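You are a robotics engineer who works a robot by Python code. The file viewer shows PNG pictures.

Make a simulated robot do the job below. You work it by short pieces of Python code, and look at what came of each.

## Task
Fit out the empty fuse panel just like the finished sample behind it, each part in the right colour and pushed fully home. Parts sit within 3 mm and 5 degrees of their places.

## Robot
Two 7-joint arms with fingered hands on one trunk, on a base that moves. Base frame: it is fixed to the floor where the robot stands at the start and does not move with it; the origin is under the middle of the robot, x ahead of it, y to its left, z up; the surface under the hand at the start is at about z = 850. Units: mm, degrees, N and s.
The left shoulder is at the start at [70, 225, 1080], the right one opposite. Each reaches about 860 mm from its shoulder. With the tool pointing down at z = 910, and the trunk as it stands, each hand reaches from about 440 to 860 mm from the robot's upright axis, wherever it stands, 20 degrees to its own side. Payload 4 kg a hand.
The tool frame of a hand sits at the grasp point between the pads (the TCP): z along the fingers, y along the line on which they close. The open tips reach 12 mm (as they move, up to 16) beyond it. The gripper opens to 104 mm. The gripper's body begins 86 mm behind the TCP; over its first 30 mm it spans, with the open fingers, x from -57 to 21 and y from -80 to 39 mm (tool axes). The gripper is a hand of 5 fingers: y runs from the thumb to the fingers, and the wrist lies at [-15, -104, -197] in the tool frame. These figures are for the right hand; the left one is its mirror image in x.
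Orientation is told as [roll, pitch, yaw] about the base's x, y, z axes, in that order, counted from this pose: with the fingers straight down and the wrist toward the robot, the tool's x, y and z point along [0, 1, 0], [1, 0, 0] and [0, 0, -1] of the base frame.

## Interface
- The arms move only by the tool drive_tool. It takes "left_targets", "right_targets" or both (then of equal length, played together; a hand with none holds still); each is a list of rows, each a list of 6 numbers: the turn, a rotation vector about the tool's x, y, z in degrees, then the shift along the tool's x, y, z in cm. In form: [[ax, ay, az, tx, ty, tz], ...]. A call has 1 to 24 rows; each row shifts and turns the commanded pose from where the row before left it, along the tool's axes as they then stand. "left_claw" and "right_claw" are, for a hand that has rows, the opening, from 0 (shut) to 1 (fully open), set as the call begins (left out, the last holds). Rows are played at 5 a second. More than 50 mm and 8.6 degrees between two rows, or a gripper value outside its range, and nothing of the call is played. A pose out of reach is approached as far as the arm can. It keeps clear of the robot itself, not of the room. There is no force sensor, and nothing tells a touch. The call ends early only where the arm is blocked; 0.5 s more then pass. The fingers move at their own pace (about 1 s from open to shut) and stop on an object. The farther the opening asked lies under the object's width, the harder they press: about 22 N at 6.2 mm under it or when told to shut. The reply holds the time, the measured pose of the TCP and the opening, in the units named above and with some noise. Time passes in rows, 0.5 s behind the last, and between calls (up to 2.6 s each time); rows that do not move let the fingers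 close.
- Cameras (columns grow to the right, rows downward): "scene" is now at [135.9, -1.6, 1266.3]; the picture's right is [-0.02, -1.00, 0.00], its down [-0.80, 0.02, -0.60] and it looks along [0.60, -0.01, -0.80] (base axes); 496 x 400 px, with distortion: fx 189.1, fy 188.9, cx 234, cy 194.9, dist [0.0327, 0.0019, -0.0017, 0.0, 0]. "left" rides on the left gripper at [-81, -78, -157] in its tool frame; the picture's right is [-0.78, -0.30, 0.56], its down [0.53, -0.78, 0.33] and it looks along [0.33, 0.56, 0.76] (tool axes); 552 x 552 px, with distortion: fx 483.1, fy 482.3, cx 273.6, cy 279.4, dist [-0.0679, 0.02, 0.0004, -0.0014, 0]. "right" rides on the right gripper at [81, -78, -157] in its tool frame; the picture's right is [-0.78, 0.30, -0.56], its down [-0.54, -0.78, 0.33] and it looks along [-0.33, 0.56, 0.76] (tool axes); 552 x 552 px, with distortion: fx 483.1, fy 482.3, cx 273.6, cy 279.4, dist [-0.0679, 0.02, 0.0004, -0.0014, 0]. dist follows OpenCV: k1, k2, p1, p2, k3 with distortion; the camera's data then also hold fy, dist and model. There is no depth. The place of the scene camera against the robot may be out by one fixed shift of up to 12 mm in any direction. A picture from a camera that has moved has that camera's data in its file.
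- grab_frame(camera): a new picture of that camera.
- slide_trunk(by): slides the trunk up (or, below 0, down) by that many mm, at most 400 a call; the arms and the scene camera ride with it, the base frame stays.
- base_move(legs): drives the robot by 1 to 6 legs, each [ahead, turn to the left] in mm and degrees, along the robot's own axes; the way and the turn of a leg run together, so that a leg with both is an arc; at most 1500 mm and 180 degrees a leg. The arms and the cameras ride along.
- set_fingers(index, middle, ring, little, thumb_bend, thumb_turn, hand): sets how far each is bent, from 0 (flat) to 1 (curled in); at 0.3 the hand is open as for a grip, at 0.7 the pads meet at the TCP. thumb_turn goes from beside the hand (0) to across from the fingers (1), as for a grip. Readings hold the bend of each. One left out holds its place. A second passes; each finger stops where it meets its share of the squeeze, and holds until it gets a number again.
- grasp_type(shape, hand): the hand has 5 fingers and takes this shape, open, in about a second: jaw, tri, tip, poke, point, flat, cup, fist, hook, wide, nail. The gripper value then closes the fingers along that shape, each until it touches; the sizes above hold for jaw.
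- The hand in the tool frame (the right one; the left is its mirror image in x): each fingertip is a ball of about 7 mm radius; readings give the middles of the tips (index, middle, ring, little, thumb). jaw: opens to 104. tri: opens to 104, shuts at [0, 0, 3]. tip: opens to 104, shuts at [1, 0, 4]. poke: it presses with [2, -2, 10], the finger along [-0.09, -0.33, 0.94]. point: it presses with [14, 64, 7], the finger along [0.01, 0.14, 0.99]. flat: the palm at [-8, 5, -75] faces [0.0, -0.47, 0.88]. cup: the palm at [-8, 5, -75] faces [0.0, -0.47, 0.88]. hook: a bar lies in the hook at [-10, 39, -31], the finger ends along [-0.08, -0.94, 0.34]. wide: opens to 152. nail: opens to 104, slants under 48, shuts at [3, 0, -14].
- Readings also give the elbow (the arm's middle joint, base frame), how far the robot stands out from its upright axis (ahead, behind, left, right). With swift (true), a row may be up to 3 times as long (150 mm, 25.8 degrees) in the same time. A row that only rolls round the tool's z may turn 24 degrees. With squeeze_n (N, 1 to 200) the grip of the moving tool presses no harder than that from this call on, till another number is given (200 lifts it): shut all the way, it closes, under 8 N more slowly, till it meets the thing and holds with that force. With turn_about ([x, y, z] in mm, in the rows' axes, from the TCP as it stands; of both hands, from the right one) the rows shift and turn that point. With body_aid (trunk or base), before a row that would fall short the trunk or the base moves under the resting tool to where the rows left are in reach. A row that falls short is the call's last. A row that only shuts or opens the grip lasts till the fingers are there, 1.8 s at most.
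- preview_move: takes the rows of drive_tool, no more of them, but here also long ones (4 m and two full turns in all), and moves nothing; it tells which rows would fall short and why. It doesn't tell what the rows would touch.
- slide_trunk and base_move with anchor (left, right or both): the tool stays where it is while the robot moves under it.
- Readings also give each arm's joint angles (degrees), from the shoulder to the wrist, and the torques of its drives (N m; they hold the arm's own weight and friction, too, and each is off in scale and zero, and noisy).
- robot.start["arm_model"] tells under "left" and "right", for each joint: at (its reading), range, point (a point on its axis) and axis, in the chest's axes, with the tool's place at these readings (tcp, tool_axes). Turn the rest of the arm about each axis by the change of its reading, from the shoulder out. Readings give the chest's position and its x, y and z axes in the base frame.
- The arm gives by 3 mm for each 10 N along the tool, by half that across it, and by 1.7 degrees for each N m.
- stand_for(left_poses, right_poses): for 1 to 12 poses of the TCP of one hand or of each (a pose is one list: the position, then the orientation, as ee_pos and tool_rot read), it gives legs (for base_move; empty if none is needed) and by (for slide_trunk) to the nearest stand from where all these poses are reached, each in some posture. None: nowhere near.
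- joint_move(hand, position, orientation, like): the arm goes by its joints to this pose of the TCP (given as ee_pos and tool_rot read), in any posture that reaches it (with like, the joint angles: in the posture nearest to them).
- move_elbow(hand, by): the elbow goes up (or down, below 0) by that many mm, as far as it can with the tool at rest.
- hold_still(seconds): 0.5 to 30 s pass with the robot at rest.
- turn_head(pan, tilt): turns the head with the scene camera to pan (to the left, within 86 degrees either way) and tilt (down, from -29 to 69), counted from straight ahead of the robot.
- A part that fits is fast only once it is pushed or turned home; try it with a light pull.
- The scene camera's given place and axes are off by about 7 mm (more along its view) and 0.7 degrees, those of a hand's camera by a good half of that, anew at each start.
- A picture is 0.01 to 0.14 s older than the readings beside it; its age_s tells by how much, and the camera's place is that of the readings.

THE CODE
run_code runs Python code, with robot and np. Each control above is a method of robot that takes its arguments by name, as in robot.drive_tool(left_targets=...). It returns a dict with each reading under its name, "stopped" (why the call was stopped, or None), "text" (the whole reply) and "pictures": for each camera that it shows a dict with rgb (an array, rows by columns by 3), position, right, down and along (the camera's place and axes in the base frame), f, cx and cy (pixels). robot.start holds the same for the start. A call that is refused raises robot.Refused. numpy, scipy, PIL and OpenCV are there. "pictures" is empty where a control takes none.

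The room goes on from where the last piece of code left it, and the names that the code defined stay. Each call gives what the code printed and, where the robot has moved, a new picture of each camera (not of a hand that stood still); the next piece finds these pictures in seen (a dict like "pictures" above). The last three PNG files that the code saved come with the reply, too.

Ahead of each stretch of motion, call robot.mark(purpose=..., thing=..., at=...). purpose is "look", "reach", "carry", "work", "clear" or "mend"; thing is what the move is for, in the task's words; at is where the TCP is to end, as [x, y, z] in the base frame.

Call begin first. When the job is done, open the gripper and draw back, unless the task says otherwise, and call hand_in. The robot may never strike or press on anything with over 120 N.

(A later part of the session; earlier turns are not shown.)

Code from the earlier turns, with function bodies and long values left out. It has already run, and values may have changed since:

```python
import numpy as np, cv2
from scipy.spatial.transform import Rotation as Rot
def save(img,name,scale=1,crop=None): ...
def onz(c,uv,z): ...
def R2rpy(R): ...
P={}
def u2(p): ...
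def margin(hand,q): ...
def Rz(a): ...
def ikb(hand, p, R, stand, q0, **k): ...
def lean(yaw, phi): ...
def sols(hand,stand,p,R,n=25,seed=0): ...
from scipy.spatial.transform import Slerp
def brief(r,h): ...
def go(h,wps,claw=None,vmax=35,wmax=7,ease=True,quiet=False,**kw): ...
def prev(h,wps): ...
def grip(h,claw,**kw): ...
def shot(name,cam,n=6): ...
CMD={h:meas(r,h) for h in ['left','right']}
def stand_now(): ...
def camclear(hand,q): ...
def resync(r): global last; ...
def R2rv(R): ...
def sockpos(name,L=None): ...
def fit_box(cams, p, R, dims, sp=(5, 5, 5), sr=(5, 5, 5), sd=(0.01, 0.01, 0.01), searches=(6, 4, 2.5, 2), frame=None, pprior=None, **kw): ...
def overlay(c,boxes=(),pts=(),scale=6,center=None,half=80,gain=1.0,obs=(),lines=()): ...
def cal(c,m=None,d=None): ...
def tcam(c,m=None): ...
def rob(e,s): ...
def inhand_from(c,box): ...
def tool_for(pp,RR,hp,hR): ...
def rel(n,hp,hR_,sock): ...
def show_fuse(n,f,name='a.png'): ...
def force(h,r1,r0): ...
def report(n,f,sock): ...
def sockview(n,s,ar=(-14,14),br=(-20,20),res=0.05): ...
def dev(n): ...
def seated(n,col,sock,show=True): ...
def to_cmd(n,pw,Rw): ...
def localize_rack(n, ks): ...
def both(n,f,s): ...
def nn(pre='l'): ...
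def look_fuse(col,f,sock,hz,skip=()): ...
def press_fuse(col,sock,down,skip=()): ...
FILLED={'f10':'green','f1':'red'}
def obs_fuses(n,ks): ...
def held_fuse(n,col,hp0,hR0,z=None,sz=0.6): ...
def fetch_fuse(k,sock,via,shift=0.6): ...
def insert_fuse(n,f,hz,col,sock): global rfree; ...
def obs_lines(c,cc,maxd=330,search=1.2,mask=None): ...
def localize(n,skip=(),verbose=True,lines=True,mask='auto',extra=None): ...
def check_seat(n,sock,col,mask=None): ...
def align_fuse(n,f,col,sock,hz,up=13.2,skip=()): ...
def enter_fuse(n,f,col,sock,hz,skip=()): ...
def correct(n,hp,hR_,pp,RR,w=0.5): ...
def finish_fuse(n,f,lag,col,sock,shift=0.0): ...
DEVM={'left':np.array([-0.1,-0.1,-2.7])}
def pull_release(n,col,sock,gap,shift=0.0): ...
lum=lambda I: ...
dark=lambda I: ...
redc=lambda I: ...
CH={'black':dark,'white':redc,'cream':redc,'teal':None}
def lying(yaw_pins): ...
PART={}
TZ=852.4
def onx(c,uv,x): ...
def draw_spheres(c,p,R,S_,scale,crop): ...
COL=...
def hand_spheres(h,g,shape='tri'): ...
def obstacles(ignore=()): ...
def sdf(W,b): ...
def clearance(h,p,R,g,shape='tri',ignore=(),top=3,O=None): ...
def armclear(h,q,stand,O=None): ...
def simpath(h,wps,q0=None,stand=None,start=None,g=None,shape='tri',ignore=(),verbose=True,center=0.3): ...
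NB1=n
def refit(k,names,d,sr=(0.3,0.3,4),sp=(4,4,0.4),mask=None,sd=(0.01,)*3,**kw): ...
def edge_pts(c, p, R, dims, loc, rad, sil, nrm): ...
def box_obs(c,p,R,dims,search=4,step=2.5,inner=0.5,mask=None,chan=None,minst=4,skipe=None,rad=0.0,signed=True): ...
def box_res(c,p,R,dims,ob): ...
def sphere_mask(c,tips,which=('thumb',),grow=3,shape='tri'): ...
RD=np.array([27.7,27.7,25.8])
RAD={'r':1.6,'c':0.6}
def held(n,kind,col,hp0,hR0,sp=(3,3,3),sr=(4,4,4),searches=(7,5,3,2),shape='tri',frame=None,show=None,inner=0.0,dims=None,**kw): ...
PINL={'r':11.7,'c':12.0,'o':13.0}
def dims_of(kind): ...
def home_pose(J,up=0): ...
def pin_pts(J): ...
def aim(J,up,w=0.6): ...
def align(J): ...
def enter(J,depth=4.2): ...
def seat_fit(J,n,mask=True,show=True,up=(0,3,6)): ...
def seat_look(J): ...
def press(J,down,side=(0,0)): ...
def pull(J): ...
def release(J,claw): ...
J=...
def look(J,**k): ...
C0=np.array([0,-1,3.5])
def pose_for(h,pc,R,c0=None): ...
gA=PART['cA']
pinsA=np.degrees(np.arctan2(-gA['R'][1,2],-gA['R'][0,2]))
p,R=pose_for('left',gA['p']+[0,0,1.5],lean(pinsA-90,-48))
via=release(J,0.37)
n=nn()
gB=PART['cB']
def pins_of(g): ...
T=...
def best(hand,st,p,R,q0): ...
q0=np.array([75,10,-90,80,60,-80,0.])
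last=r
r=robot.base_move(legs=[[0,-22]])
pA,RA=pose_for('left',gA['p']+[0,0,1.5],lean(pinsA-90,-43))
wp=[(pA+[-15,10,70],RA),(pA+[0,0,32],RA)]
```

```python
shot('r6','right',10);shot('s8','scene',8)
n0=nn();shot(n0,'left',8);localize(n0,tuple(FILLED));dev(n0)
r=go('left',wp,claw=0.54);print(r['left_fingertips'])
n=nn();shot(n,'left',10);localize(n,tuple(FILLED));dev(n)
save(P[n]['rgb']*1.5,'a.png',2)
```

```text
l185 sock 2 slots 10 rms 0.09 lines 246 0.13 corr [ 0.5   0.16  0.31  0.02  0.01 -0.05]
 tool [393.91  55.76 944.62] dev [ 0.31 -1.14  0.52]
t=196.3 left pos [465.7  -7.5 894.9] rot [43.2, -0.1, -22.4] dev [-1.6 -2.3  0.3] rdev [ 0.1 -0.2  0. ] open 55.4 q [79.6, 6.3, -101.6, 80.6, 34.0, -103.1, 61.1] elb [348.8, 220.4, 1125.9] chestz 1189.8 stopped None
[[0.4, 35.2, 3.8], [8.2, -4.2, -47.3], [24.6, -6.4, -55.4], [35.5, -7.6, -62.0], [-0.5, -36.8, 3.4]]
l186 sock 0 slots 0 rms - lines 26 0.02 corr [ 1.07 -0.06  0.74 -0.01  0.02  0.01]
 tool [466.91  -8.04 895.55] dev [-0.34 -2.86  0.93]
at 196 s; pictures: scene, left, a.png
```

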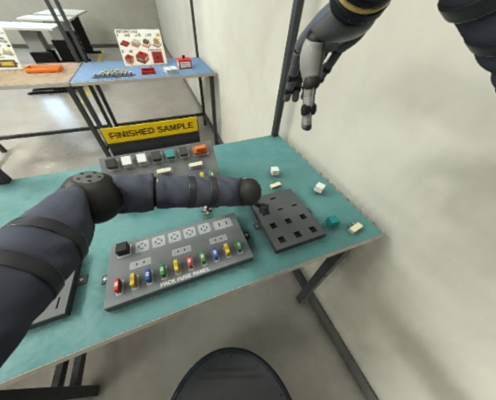

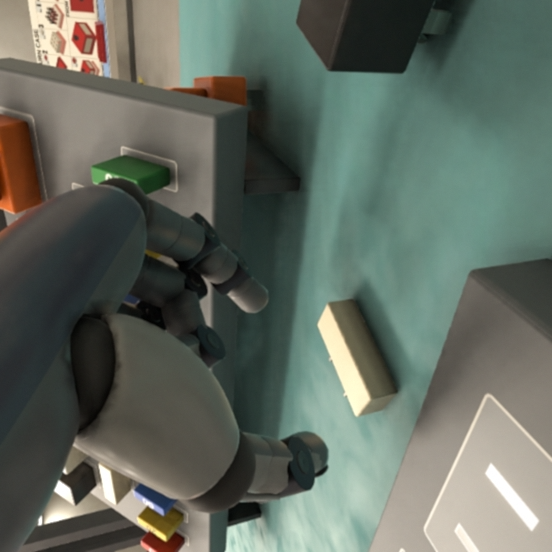

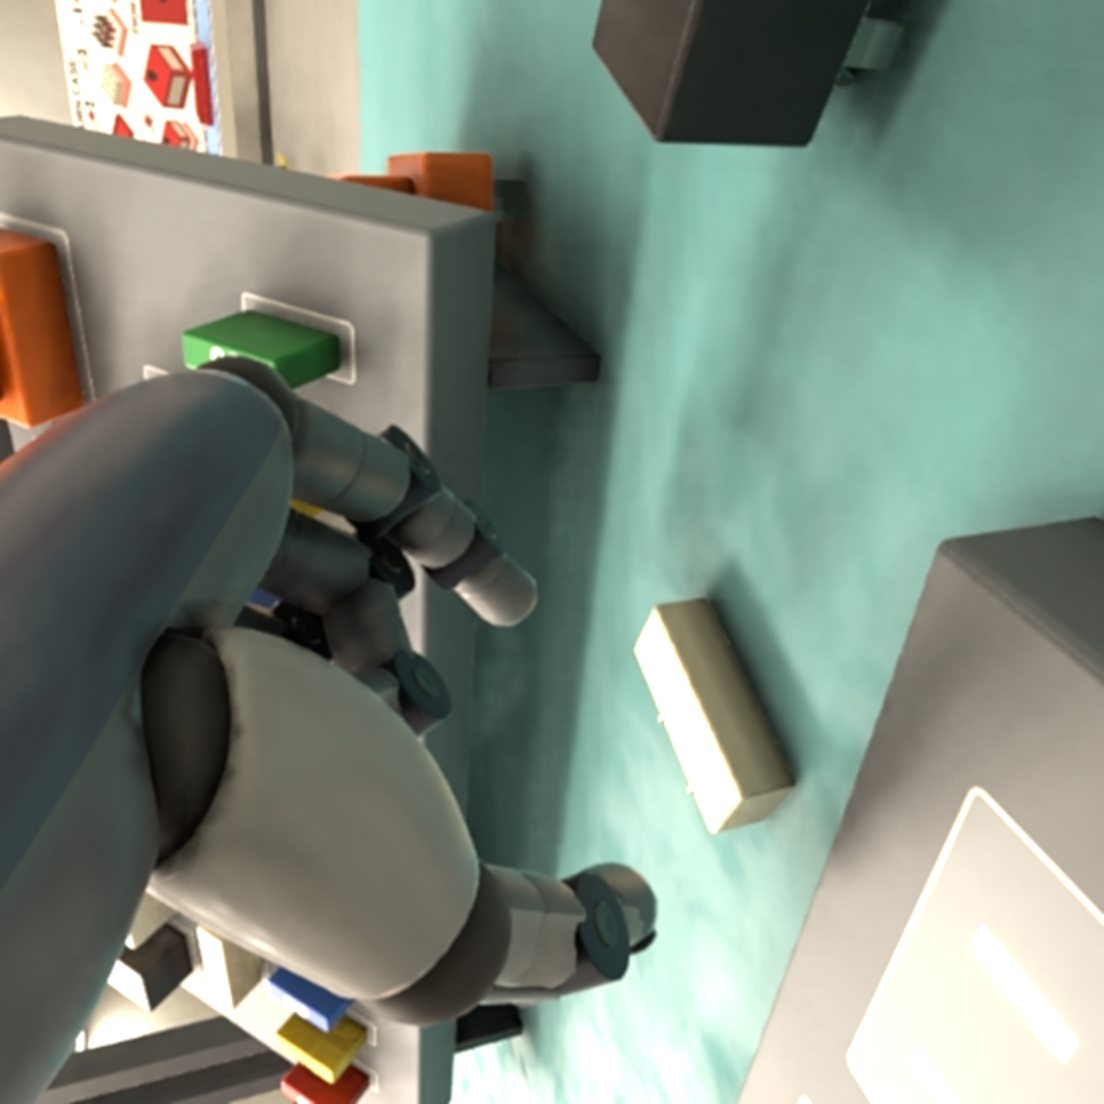

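```python
NO1=n
cc=cal(P[n]);print('orange blade foot',onz(cc,[u2((527,182))],TZ),'leg',onz(cc,[u2((598,355)),u2((598,381)),u2((498,268))],TZ))
print('mid pip',onx(P[n],[u2((388,560))],0),'dip',onx(P[n],[u2((422,688))],0.5),'ring?',onx(P['l5'],[u2((303,622))],17),'idx dip',onx(P[n],[u2((488,530))],-8),'pip',onx(P[n],[u2((412,455))],-12))
for rad in (0.3,0.6,1.0):
    g=fit_box([cal(P[a]) for a in (n0,NB1,n)],gA['p'],gA['R'],[46,12,18],sp=(4,4,2),sr=(.3,.3,3),sd=(1,1,1),chan=redc,rad=rad,inner=0.0,step=2,searches=(6,4,2.5,1.5))
    print(rad,g['p'],R2rv(g['R']@gA['R'].T),g['d'],g['mad'],g['inl'])
CD=np.array([45.9,12.0,17.9])
fa=refit('cA',[n],CD,rad=0.6,inner=0.3);fa0=refit('cA',[n0],CD,rad=0.6,inner=0.3)
save(overlay(cc,[(fa['p'],fa['R'],CD)],half=80,scale=6,obs=fa['obs']),'a.png')
save(P[n]['rgb']*2.2,'b.png',7,(150,50,320,210))
```

```text
orange blade foot [[611.55 -87.62 852.4 ]] leg [[551.45 -54.24 852.4 ]
 [550.02 -47.71 852.4 ]
 [635.32 -56.96 852.4 ]]
mid pip [  0.   27.1 -36.7] dip [  0.5   0.1 -36.2] ring? [ 17.   21.8 -42.8] idx dip [ -8.   41.  -10.2] pip [-12.   43.6 -37.8]
0.3 [467.64  -2.4  857.9 ] [-0.    0.05 -0.31] [46.15 11.23 18.4 ] 0.15849715250093716 0.9423868312757202
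0.6 [468.97  -2.94 857.88] [-0.02  0.02 -0.34] [45.48 11.39 18.6 ] 0.1836030793029071 0.9098360655737705
1.0 [467.75  -2.41 857.86] [-0.    0.04 -0.31] [46.45 11.6  18.83] 0.16464357466850704 0.9491525423728814
cA [468.07  -3.09 858.03] moved [ 0.83 -0.5  -0.53] [-0.22 -0.15 -1.  ] [45.9 12.  17.9] 162 0.9
cA [466.87  -2.4  858.53] moved [-0.37  0.18 -0.03] [ 0.05 -0.09 -0.31] [45.9 12.  17.9] 110 0.95
at 196 s; pictures: a.png, b.png
```

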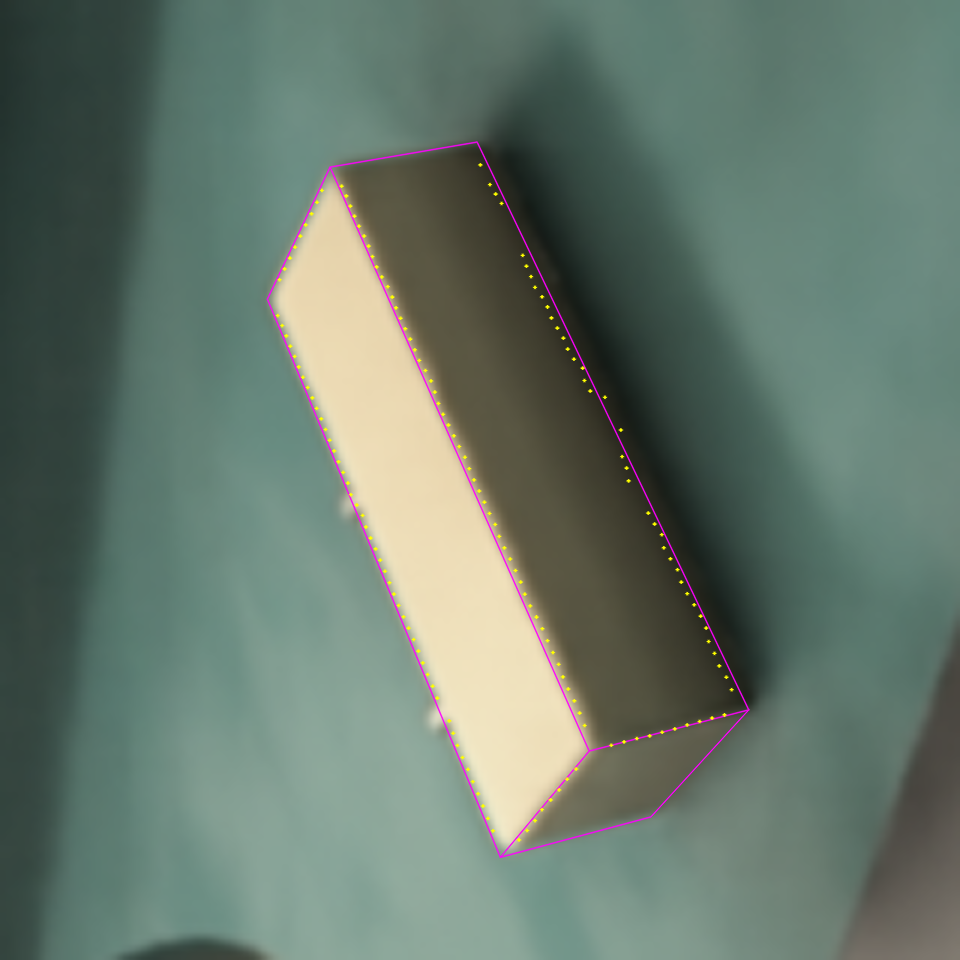

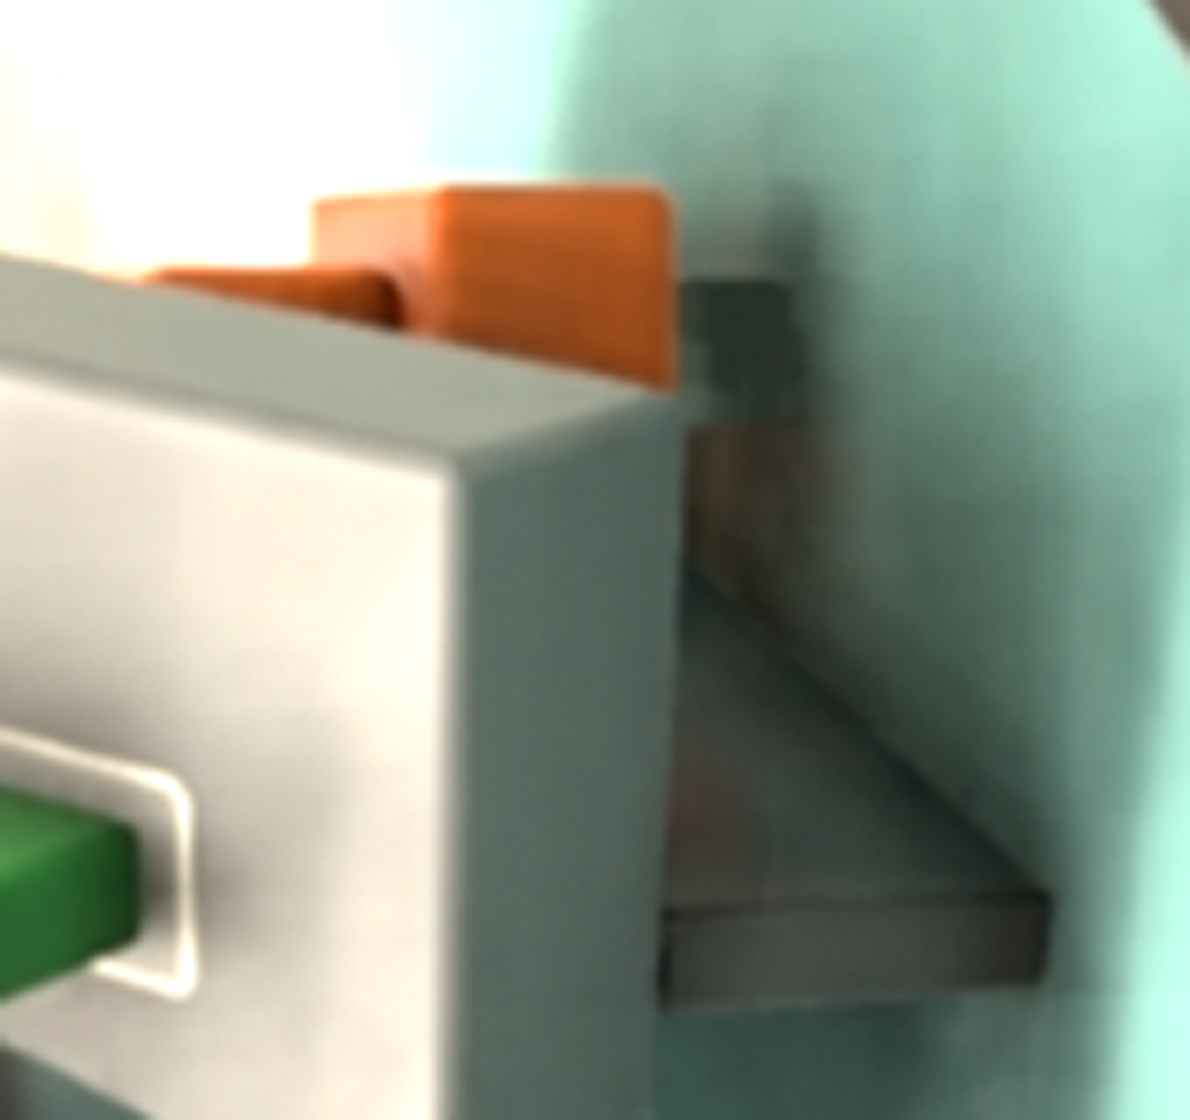

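```python
COL=COL.replace("cur=[(27,-2,'ring'),(44,-10,'little')]","cur=[(26,-5,'ring'),(42,-11,'little')]").replace("chain([(x-2,-6,-60),(x-1,-3,-42+dz),(x,18,-35+dz),(x,31,-76+dz)]","chain([(x-1,-6,-50+dz),(x-1,0,-36+dz),(x,25,-37+dz),(x,31,-76+dz)]").replace("xi=-8.6 if shape=='tri' else -2","xi=-8.6 if shape=='tri' else 0").replace("0,166,0,376,-14,0","0,166,0,376,-25,0")
exec(COL)
pcA=np.array([467.7,-2.8,858.3]);pinsA=67.1;RcA=lying(pinsA)
C0=np.array([0,-0.8,3.6])
pA,RA=pose_for('left',pcA+RcA[:,2]*1.8+[0,0,1.7],lean(pinsA-90,-43))
print(clearance('left',pA,RA,35.5,'tip',ignore=['cA']))
tp,tR=to_cmd(n,pA,RA);r0=last
r=go('left',[(tp+[0,0,12],tR),(tp,tR)],vmax=9);print(force('left',r,r0)[0])
m=nn();shot(m,'left',8);localize(m,tuple(FILLED));dev(m);print(pA)
save(overlay(cal(P[m]),[(pcA,RcA,CD)],center=(280,365),half=110,scale=5,gain=1.3),'a.png')
```

```text
[(0.0, 'table', 'index0'), (1.5, 'panel', 'thumb1'), (30.1, 'splate', 'index1')]
t=197.5 left pos [467.   -3.6 862.4] rot [43.1, -0.2, -22.9] dev [-0.1  0.6  0.7] rdev [ 0.1 -0.4  0. ] open 55.8 q [76.5, 5.9, -103.1, 78.3, 31.6, -100.6, 62.2] elb [342.5, 217.8, 1108.4] chestz 1189.8 stopped None
[ 0.81  0.35 -0.45]
l187 sock 0 slots 0 rms - lines 32 0.02 corr [ 0.52 -0.11  0.51  0.    0.01  0.01]
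 tool [467.26  -4.58 863.28] dev [ 0.13 -0.41  1.58]
[466.78  -7.03 862.63]
at 198 s; pictures: scene, left, a.png
```

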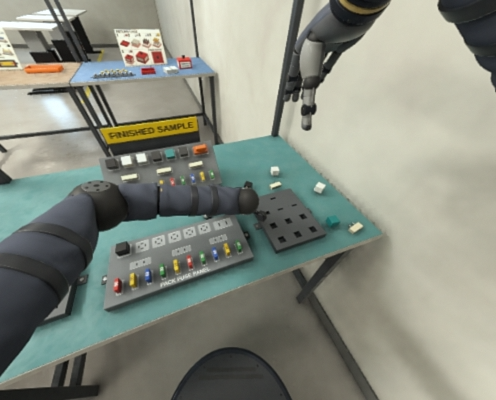

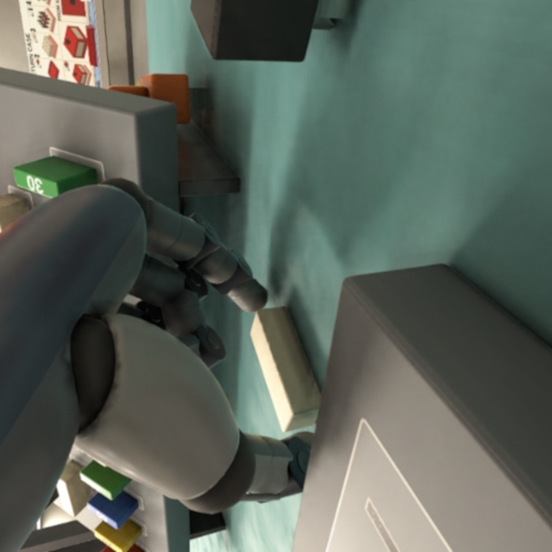

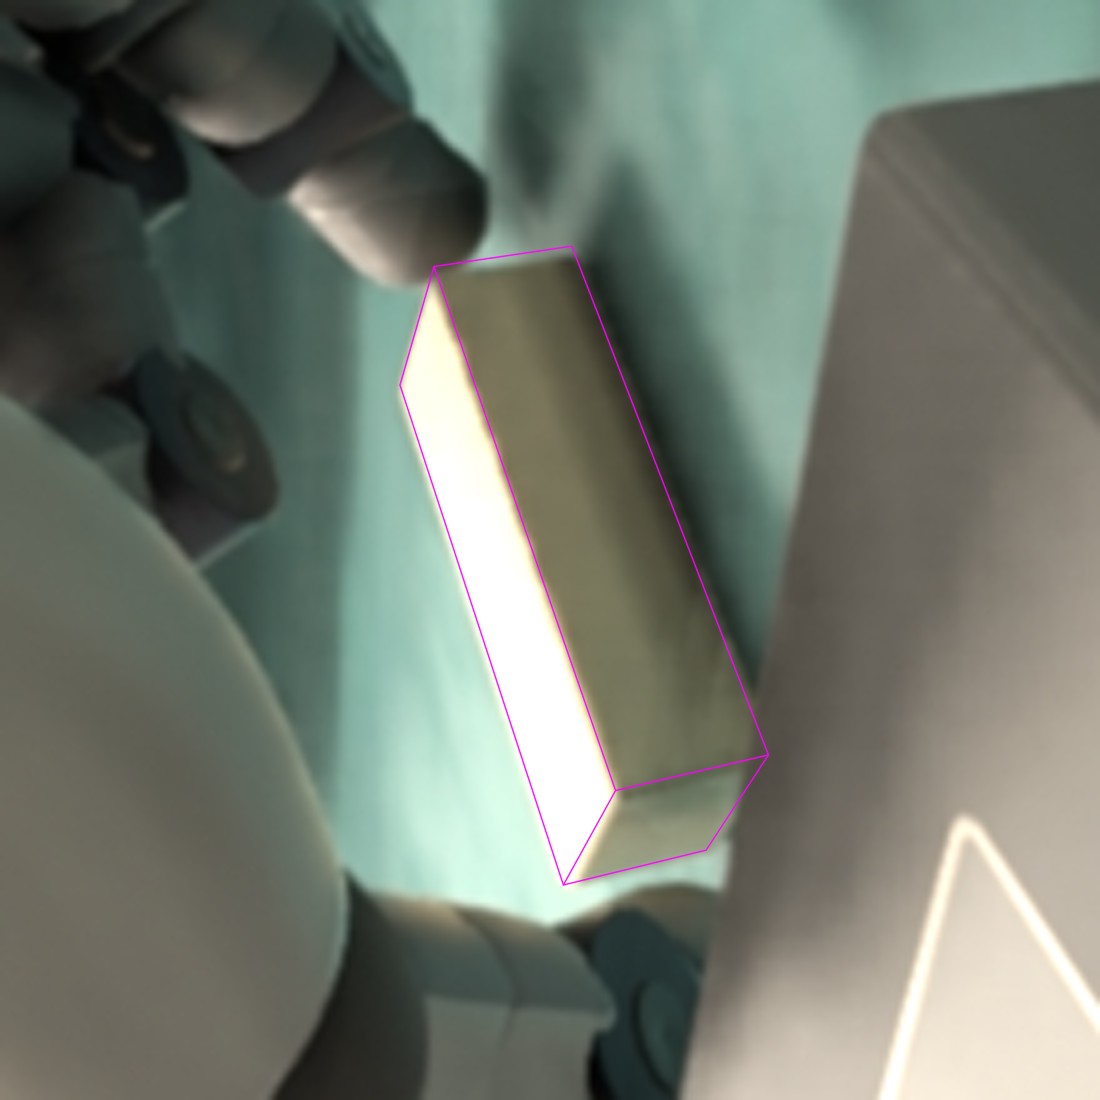

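```python
tp,tR=CMD['left']
r=go('left',[(tp+[-0.5,-2.0,-1.6],tR)],ease=False,quiet=True);print(force('left',r,r0)[0])
r=grip('left',0.0,squeeze_n=10);print(r['left_fingertips'],force('left',r,r0)[0])
NG=nn();shot(NG,'left',8);localize(NG,tuple(FILLED));dev(NG)
hp,hRc=inhand_from(P[NG],(pcA,RcA));print(hp)
g1=held(NG,'c','cream',hp,hRc,shape='tip',inner=0.3,sp=(2,2,2),sr=(2,2,2))
a=overlay(tcam(P[NG]),[(g1['p'],g1['R'],CD)],center=(280,365),half=85,scale=4,gain=1.2,obs=g1['obs'])
robot.mark(purpose='carry',thing='cream part',at=list(sockpos('c1')+[0,0,12]))
p0,Rc=CMD['left']
r=go('left',[(p0+[0,0,50],Rc)],vmax=16);print(r['left_fingertips'])
n=nn();shot(n,'left',8);localize(n,tuple(FILLED));dev(n)
g2=held(n,'c','cream',g1['p'],g1['R'],shape='tip',inner=0.3,sp=(2,2,2),sr=(3,3,3))
b=overlay(tcam(P[n]),[(g2['p'],g2['R'],CD)],center=(280,365),half=85,scale=4,gain=1.2,obs=g2['obs'])
save(np.hstack([a,b]),'a.png')
```

```text
[0.65 0.11 0.74]
t=199.0 left pos [465.2  -8.9 861.3] rot [43.1, -0.2, -22.9] dev [-1.4 -2.7  1.2] rdev [ 0.1 -0.4  0. ] open 41.4 q [76.3, 5.4, -103.1, 77.7, 31.5, -100.4, 62.2] elb [337.8, 215.9, 1107.1] chestz 1189.8 stopped None
[[-0.7, 27.1, 3.2], [8.2, -4.2, -47.3], [24.6, -6.4, -55.4], [35.5, -7.6, -62.0], [-0.8, -30.8, 3.4]] [ 0.8  -0.08  1.04]
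l188 sock 0 slots 0 rms - lines 18 0.04 corr [ 0.45 -0.02  0.57 -0.01  0.02  0.01]
 tool [466.51  -9.07 861.71] dev [-0.11 -2.9   1.6 ]
[ 2.22 -1.35  6.75]
 in hand [-2.14 -5.43 -0.17] [-1.39  0.76  0.57] n 161 inl 0.98 sd [0.53 0.72 1.06 1.05 0.57 0.57]
t=200.5 left pos [465.5  -8.3 910.5] rot [43.1, -0.2, -22.9] dev [-1.1 -2.1  0.4] rdev [ 0.1 -0.4  0. ] open 40.2 q [81.8, 6.8, -100.9, 82.3, 35.6, -104.1, 60.3] elb [349.3, 219.6, 1138.8] chestz 1187.1 stopped None
[[-0.6, 25.7, 3.7], [9.4, -3.0, -57.9], [24.6, -4.5, -65.1], [36.8, -5.6, -69.5], [1.4, -29.7, 2.9]]
no features l189
 tool [465.88  -8.51 910.15] dev [-0.74 -2.34  0.05]
 in hand [-3.9  -8.07 -4.71] [-0.33 -1.87  0.63] n 172 inl 1.0 sd [0.41 0.54 0.81 1.05 0.41 0.59]
at 201 s; pictures: scene, left, a.png
```

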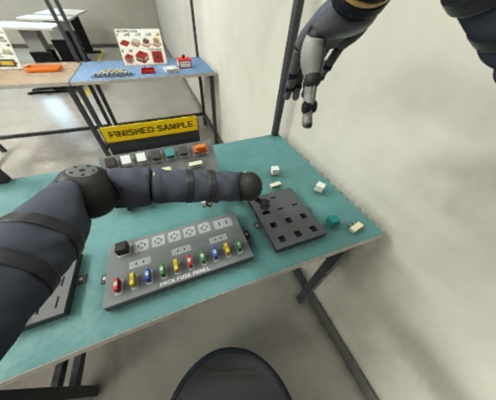

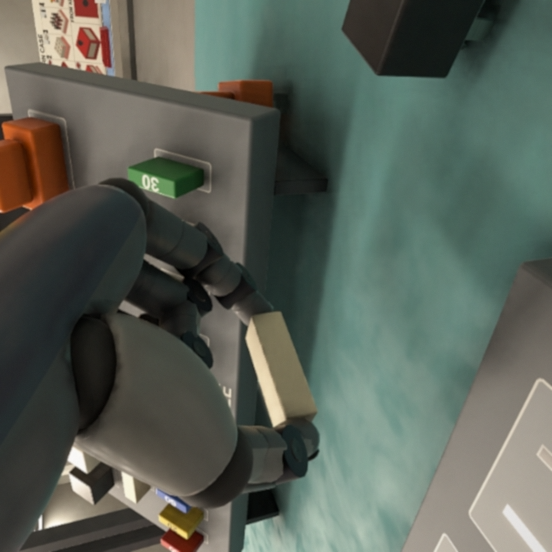

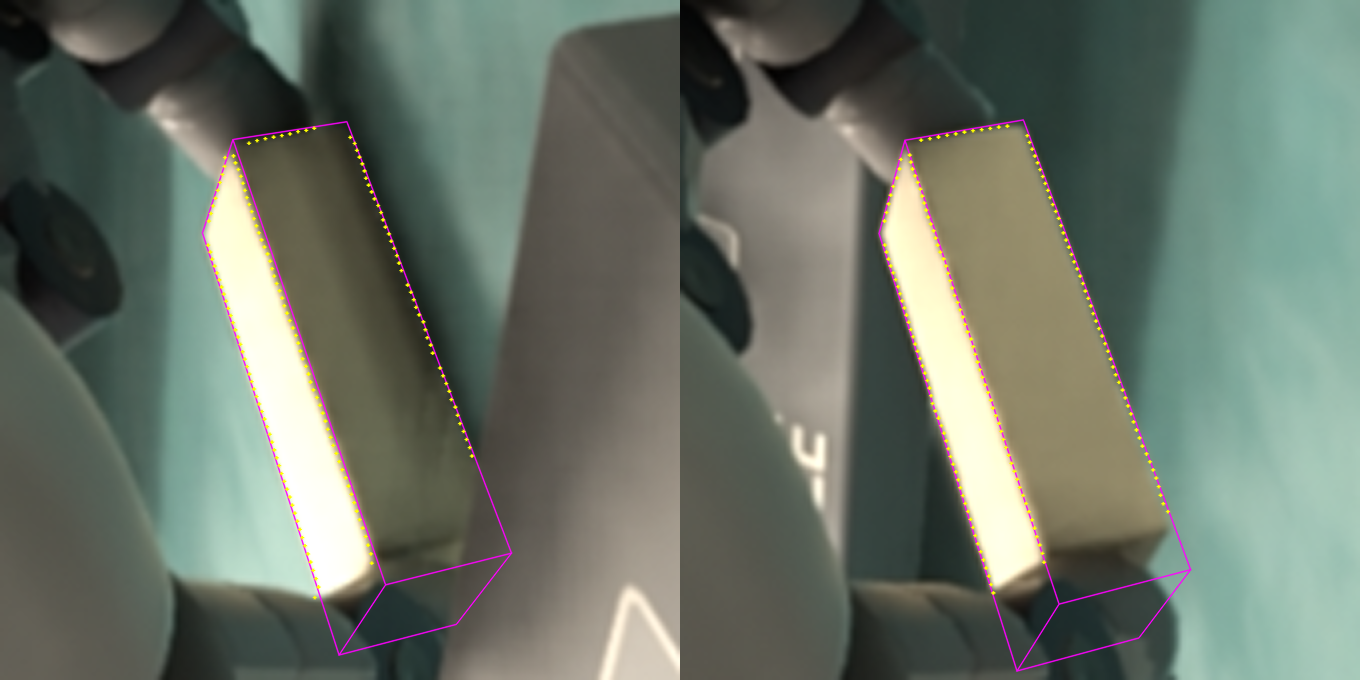

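```python
NL=n
for a in (n0,NO1,m):
    g=fit_box([cal(P[a])],pcA,RcA,[46,12,18],sp=(3,3,0.3),sr=(.2,.2,2),sd=(.3,1,1),chan=redc,rad=0.6,inner=0.4,step=2,searches=(6,4,2.5,1.5),minst=2.5)
    print(a,g['p'],R2rv(g['R']@RcA.T),g['d'],round(g['mad'],2),round(g['inl'],2))
def held(n,kind,col,hp0,hR0,sp=(3,3,3),sr=(4,4,4),searches=(7,5,3,2),shape='tri',frame=None,show=None,inner=0.0,dims=None,mk=None,**kw):
    c=P[n];d=dims if dims is not None else {'r':RD,'c':CD}[kind]
    if mk is None: mk=sphere_mask(c,c['tips'],('thumb',),3 if kind!='c' else -3,shape)
    g=fit_box([tcam(c)],hp0,hR0,d,sp=sp,sr=sr,chan=CH[col],mask=mk,searches=searches,rad=RAD[kind],inner=inner,step=2,frame=frame,**kw)
    print(' in hand',g['p'],R2rv(g['R']@hR0.T),'n',g['n'],'inl',round(g['inl'],2),'sd',g['sd'][:6],g['d'] if 'sd' in kw else '')
    return g
ims=[]
for a in (NG,NL):
    g=held(a,'c','cream',np.array([1.2,-2,5.5]),hRc,shape='tip',inner=0.4,sp=(2,0.3,2),sr=(2,0.3,2),sd=(.3,1,1),minst=2.5)
    ims.append(overlay(tcam(P[a]),[(g['p'],g['R'],g['d'])],center=(280,370),half=75,scale=5,gain=1.2,obs=g['obs']))
save(np.hstack(ims),'a.png')
```

```text
l185 [467.37  -2.42 858.31] [-0.02 -0.03  0.23] [46.07 11.41 18.05] 0.08 0.91
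l186 [467.72  -3.43 858.39] [-0.03 -0.08  0.28] [46.22 11.57 17.77] 0.07 0.98
l187 [466.56  -2.97 858.35] [-0.06 -0.06 -0.02] [46.1  13.03 17.68] 0.08 0.98
 in hand [ 0.51 -1.99  5.2 ] [-0.22 -0.09 -0.04] n 173 inl 0.99 sd [0.29 0.28 0.56 0.7  0.27 0.38] [45.92 12.98 17.78]
 in hand [ 0.44 -1.84  4.02] [ 1.45 -0.09 -0.46] n 186 inl 0.99 sd [0.29 0.28 0.56 0.65 0.27 0.35] [45.77 13.02 17.45]
at 201 s; pictures: a.png
```

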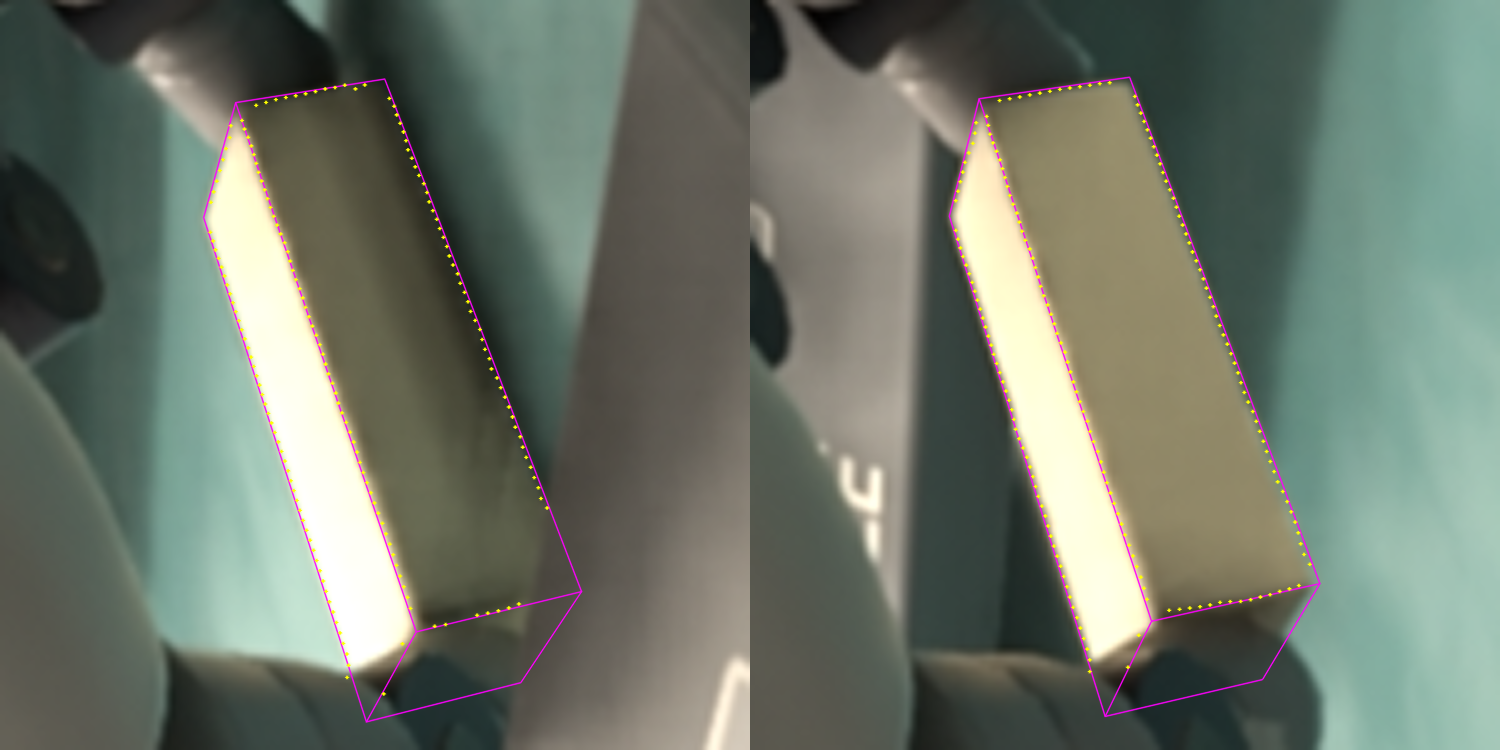

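```python
CD=np.array([46.0,13.0,17.8])
g2=held(NL,'c','cream',np.array([0.5,-2,4.5]),hRc,shape='tip',inner=0.4,sp=(2,0.25,2),sr=(2,1.0,2),minst=2.5)
PART['cA']['gone']=True
def start_job(h,kind,col,sock,shape,name,g,n,want_yaw,**kw):
    J=dict(h=h,kind=kind,col=col,sock=sock,shape=shape,name=name,hp=g['p'],hp0=g['p'],hR=g['R'],n=n,**kw)
    best=None
    for y in ({'r':(0,90,180,270),'c':(90,270),'o':(90,270)}[kind]):
        J['yaw']=y;R=tool_for(*home_pose(J),J['hp'],J['hR'])[1]
        d=Rz(-want_yaw)@R[:,1]
        if best is None or d[0]>best[0]: best=(d[0],y)
    J['yaw']=best[1];return J
J=start_job('left','c','cream','c1','tip','cream part',g2,NL,-93,inner=0.4,gain=1.1,sr=1.5)
DEVM['left']=np.array([0,-1.0,0.5])
tp,tR=aim(J,17,w=0.0);print(tp,R2rpy(tR))
p0,Rc=CMD['left'];sl=Slerp([0,1],Rot.from_matrix([Rc,tR]))
wp=[([420,60,950],sl(0.3).as_matrix()),([345,200,945],sl(0.9).as_matrix()),(tp+[0,0,14],tR),(tp,tR)]
simpath('left',wp,g=28,shape='tip');print(prev('left',wp))
print(clearance('left',tp-[0,0,17],tR,28,'tip'))
```

```text
in hand [ 0.53 -1.9   4.16] [ 1.77 -0.48 -0.66] n 188 inl 0.99 sd [0.19 0.21 0.37 0.46 0.25 0.26] 
[339.13 222.12 906.3 ] [-46.69  -1.7  -92.48]
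  err 0.0 margin 14 q [ 84.  35. -87. 110.  56. -87.  47.] elb [ 362.  381. 1156.] cam 107
  err 0.0 margin 30 q [ 64.  65. -72.  99. 127. -75. -27.] elb [ 278.  542. 1124.] cam 100
  err 0.0 margin 29 q [ 58.  63. -72.  90. 135. -83. -39.] elb [ 278.  535. 1104.] cam 88
  err 0.0 margin 30 q [ 57.  62. -73.  88. 134. -82. -41.] elb [ 279.  532. 1099.] cam 87
  hand (16.4, 'r1', 'thumb1') arm (72.5, 'sfuses')
every row is in reach
left fingertips at the last pose, as now bent (base frame): [[335.0, 195.0, 905.0], [388.0, 223.0, 940.0], [404.0, 224.0, 933.0], [416.0, 224.0, 928.0], [339.0, 251.0, 903.0]]
[(1.7, 'panel', 'thumb0'), (2.4, 'r1', 'thumb1'), (26.6, 'f3', 'index0')]
at 201 s; pictures: scene
```

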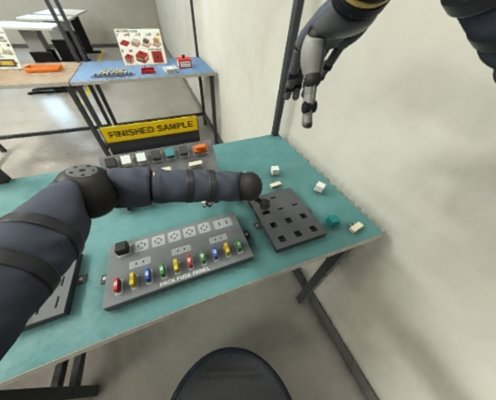

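```python
r=go('left',wp,vmax=40);r=robot.hold_still(seconds=0.5);last=r;print(r['left_fingertips'])
look(J);
```

```text
t=204.6 left pos [339.3 220.1 906.4] rot [-46.6, -1.8, -92.5] dev [ 0.2 -2.   0.1] rdev [-0.1 -0.1 -0. ] open 40.7 q [56.4, 62.1, -71.7, 88.5, 133.8, -82.2, -40.5] elb [277.5, 530.8, 1102.3] chestz 1189.4 stopped None
[[-1.2, 26.8, 3.6], [9.1, -1.5, -58.7], [25.1, -4.2, -64.8], [36.8, -5.6, -69.5], [-0.4, -29.1, 2.6]]
l190 sock 3 slots 7 rms 0.07 lines 87 0.09 corr [-1.2   0.33  0.61  0.03  0.01  0.02]
 tool [337.78 220.33 907.57] dev [-1.34 -1.79  1.27]
 in hand [ 0.02 -1.82  4.66] [-0.33 -0.8   0.62] n 187 inl 0.99 sd [0.02 0.07 0.32 0.44 0.22 0.15] 
 body [-2.01 -0.93 17.8 ] rot [-0.58  0.96 -0.51] tips [-2.35 -1.16] err 2.43 tipz 5.8
at 205 s; pictures: scene, left, a.png
```

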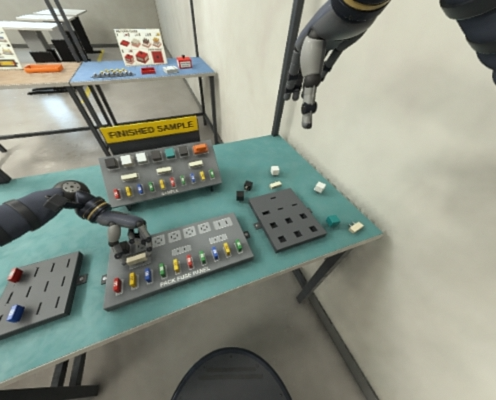

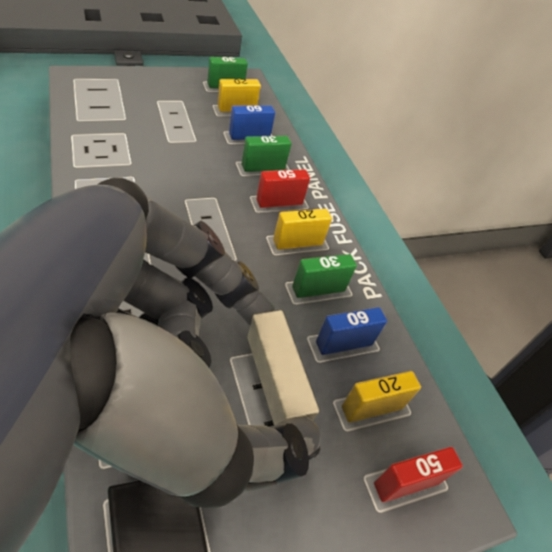

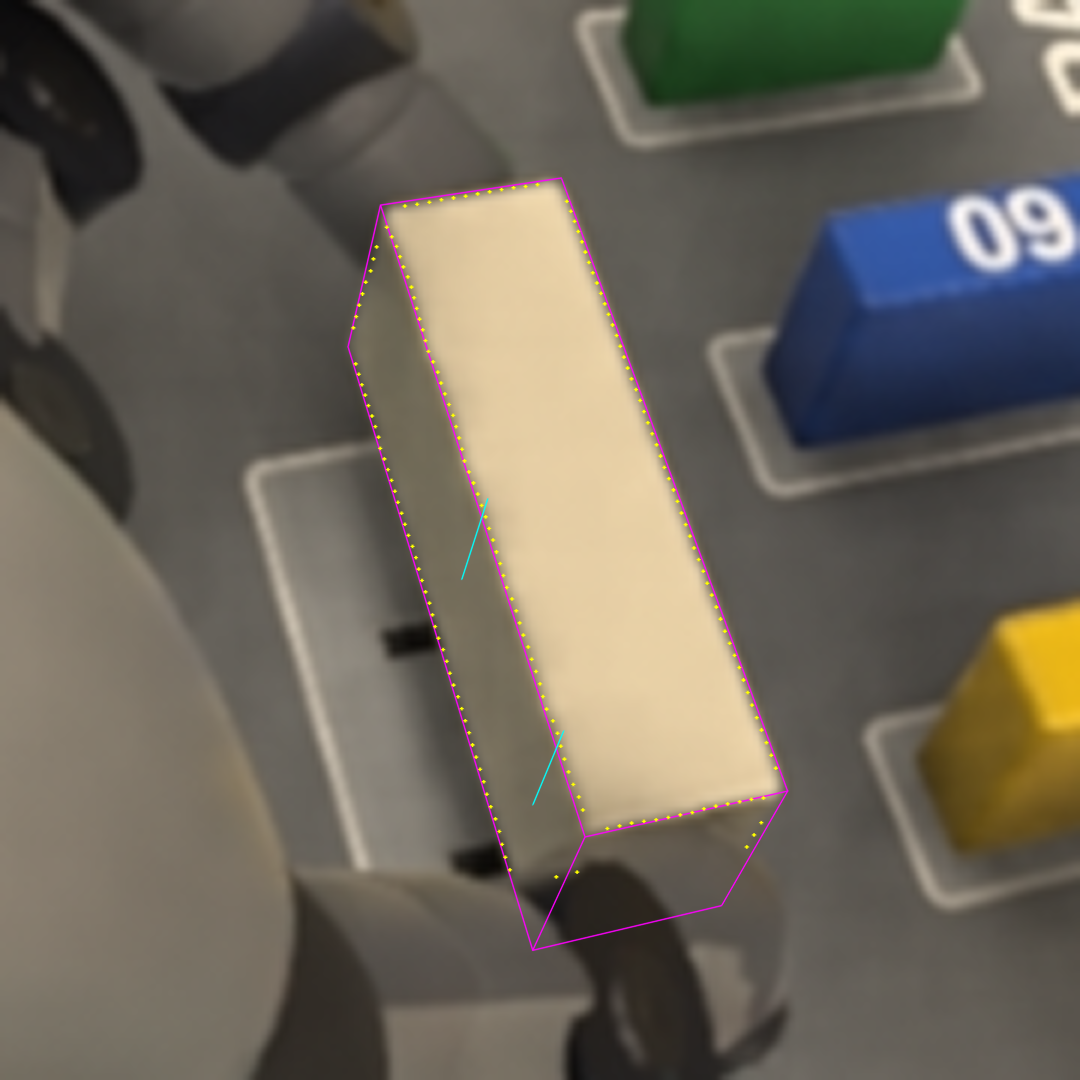

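```python
q=onz(cal(P[NB1]),[u2((546,1026)),u2((581,1099))],858.3);print((q-pcA)@RcA)
PINL['c']=float(np.clip(-((q-pcA)@RcA)[:,2].mean()-8.9,10,13));print(PINL)
DEVM['left']=np.array([-1.0,-1.6,1.0])
J['sr']=1.0
look(J,show=False,quiet=True)
align(J)
robot.mark(purpose='work',thing='cream part',at=list(sockpos('c1')+[0,0,12]))
enter(J)
```

```text
[[  8.76   0.   -20.93]
 [ -9.46   0.   -20.94]]
{'r': 11.7, 'c': 12.033953526571059, 'o': 13.0}
 tool [337.78 220.32 907.58] dev [-1.34 -1.79  1.27]
 in hand [ 0.02 -1.83  4.65] [-0.05 -0.03  0.02] n 186 inl 0.99 sd [0.02 0.07 0.32 0.42 0.22 0.14] 
 body [-2.01 -0.92 17.81] rot [-0.63  1.   -0.5 ] tips [-2.36 -1.17] err 2.44 tipz 5.78
l192 sock 3 slots 8 rms 0.06 lines 145 0.07 corr [-1.84 -0.08  1.31 -0.07  0.02 -0.02]
 tool [339.57 220.95 903.45] dev [-1.43 -1.89  1.48]
 in hand [ 0.02 -1.82  4.68] [-0.07 -0.09  0.  ] n 188 inl 0.98 sd [0.02 0.07 0.32 0.42 0.22 0.14] 
 body [-0.24 -0.19 13.64] rot [0.08 0.28 0.01] tips [-0.34 -0.16] err 0.34 tipz 1.61
 F [-0.58  0.74  3.73]
l193 sock 3 slots 10 rms 0.06 lines 163 0.09 corr [-0.74  0.3   0.15  0.01  0.02 -0.07]
 tool [340.12 221.17 898.94] dev [-0.94 -1.73  2.56]
 in hand [-0.49 -1.94  4.86] [-0.05 -0.61 -0.85] n 187 inl 0.99 sd [0.02 0.07 0.32 0.4  0.21 0.14] 
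 body [-0.17  0.16  9.33] rot [0.49 0.43 0.65] tips [-0.34  0.33] err 0.44 tipz -2.7
 lag 1.08
at 207 s; pictures: scene, left, a.png
```

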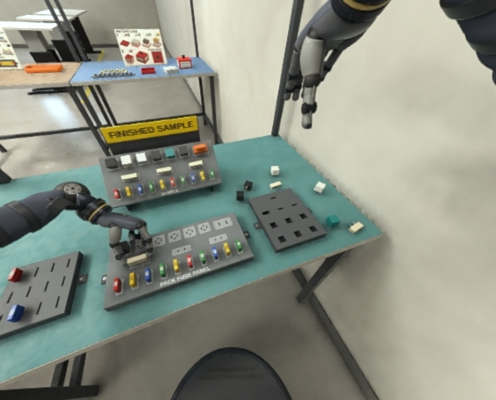

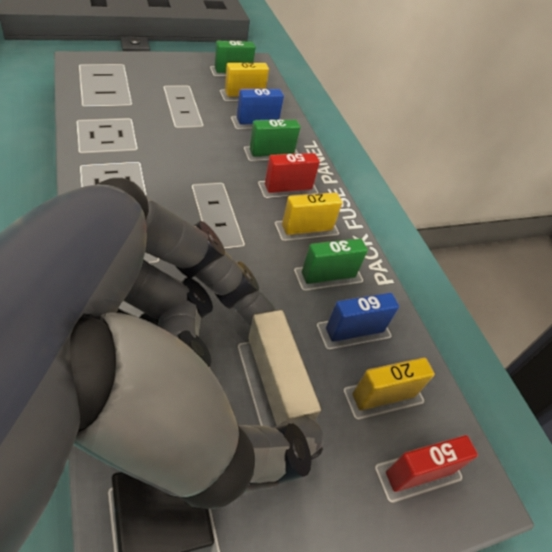

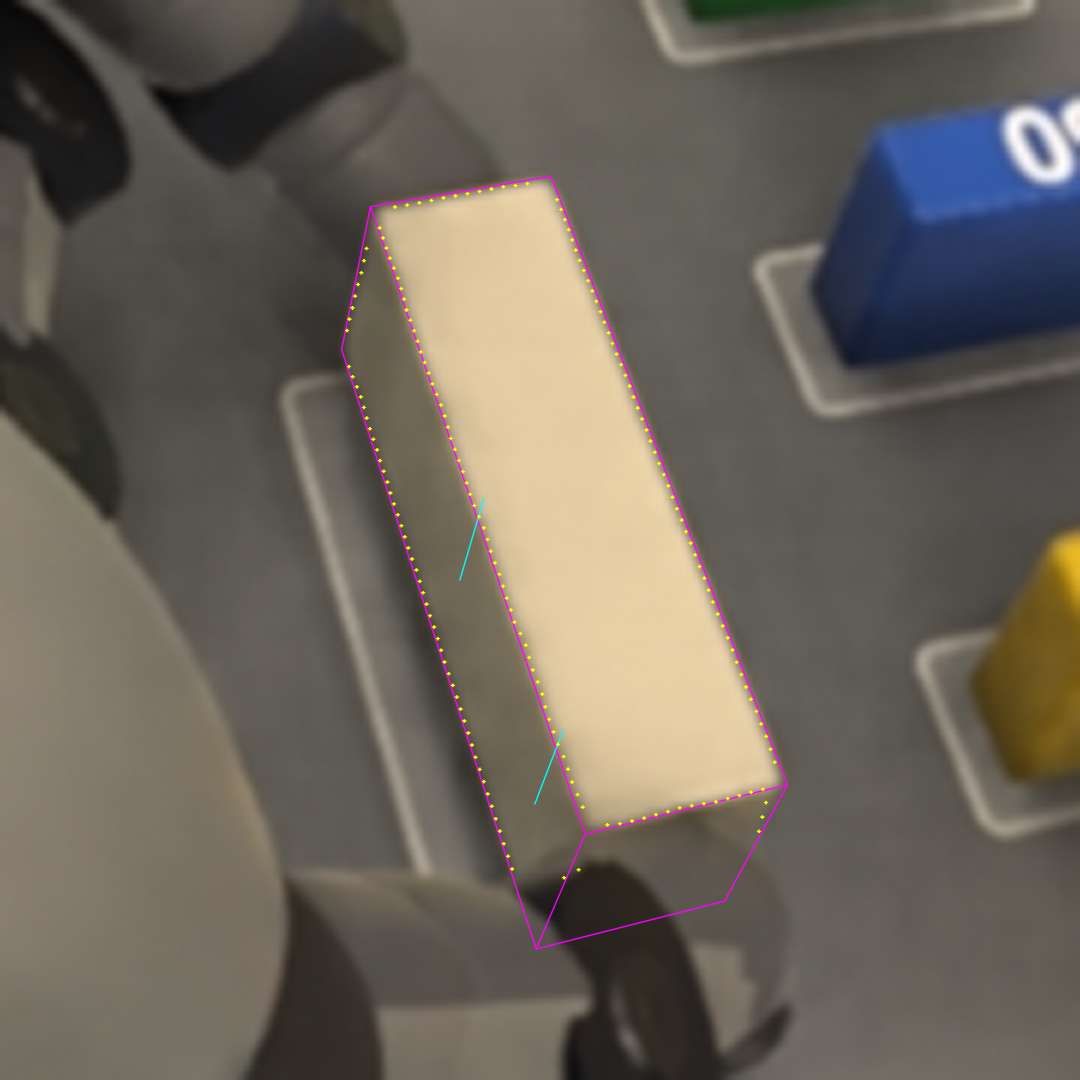

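```python
press(J,12);print(last['left_fingertips'])
```

```text
F [-0.95 -0.47 17.76] open 38.8
l194 sock 3 slots 11 rms 0.11 lines 180 0.08 corr [-1.25  0.48  0.86  0.02 -0.06 -0.  ]
 tool [341.2  221.07 892.14] dev [ 0.14 -1.84  7.76]
 seat [-0.07 -0.22  4.2 ] [0.7  1.01 1.51] 184 0.98 in hand [-2.37 -1.58  4.4 ]
[[-1.0, 24.2, 4.3], [9.0, -3.6, -57.3], [25.1, -4.2, -64.8], [36.8, -5.6, -69.5], [-3.7, -28.8, 2.5]]
at 208 s; pictures: scene, left, a.png
```

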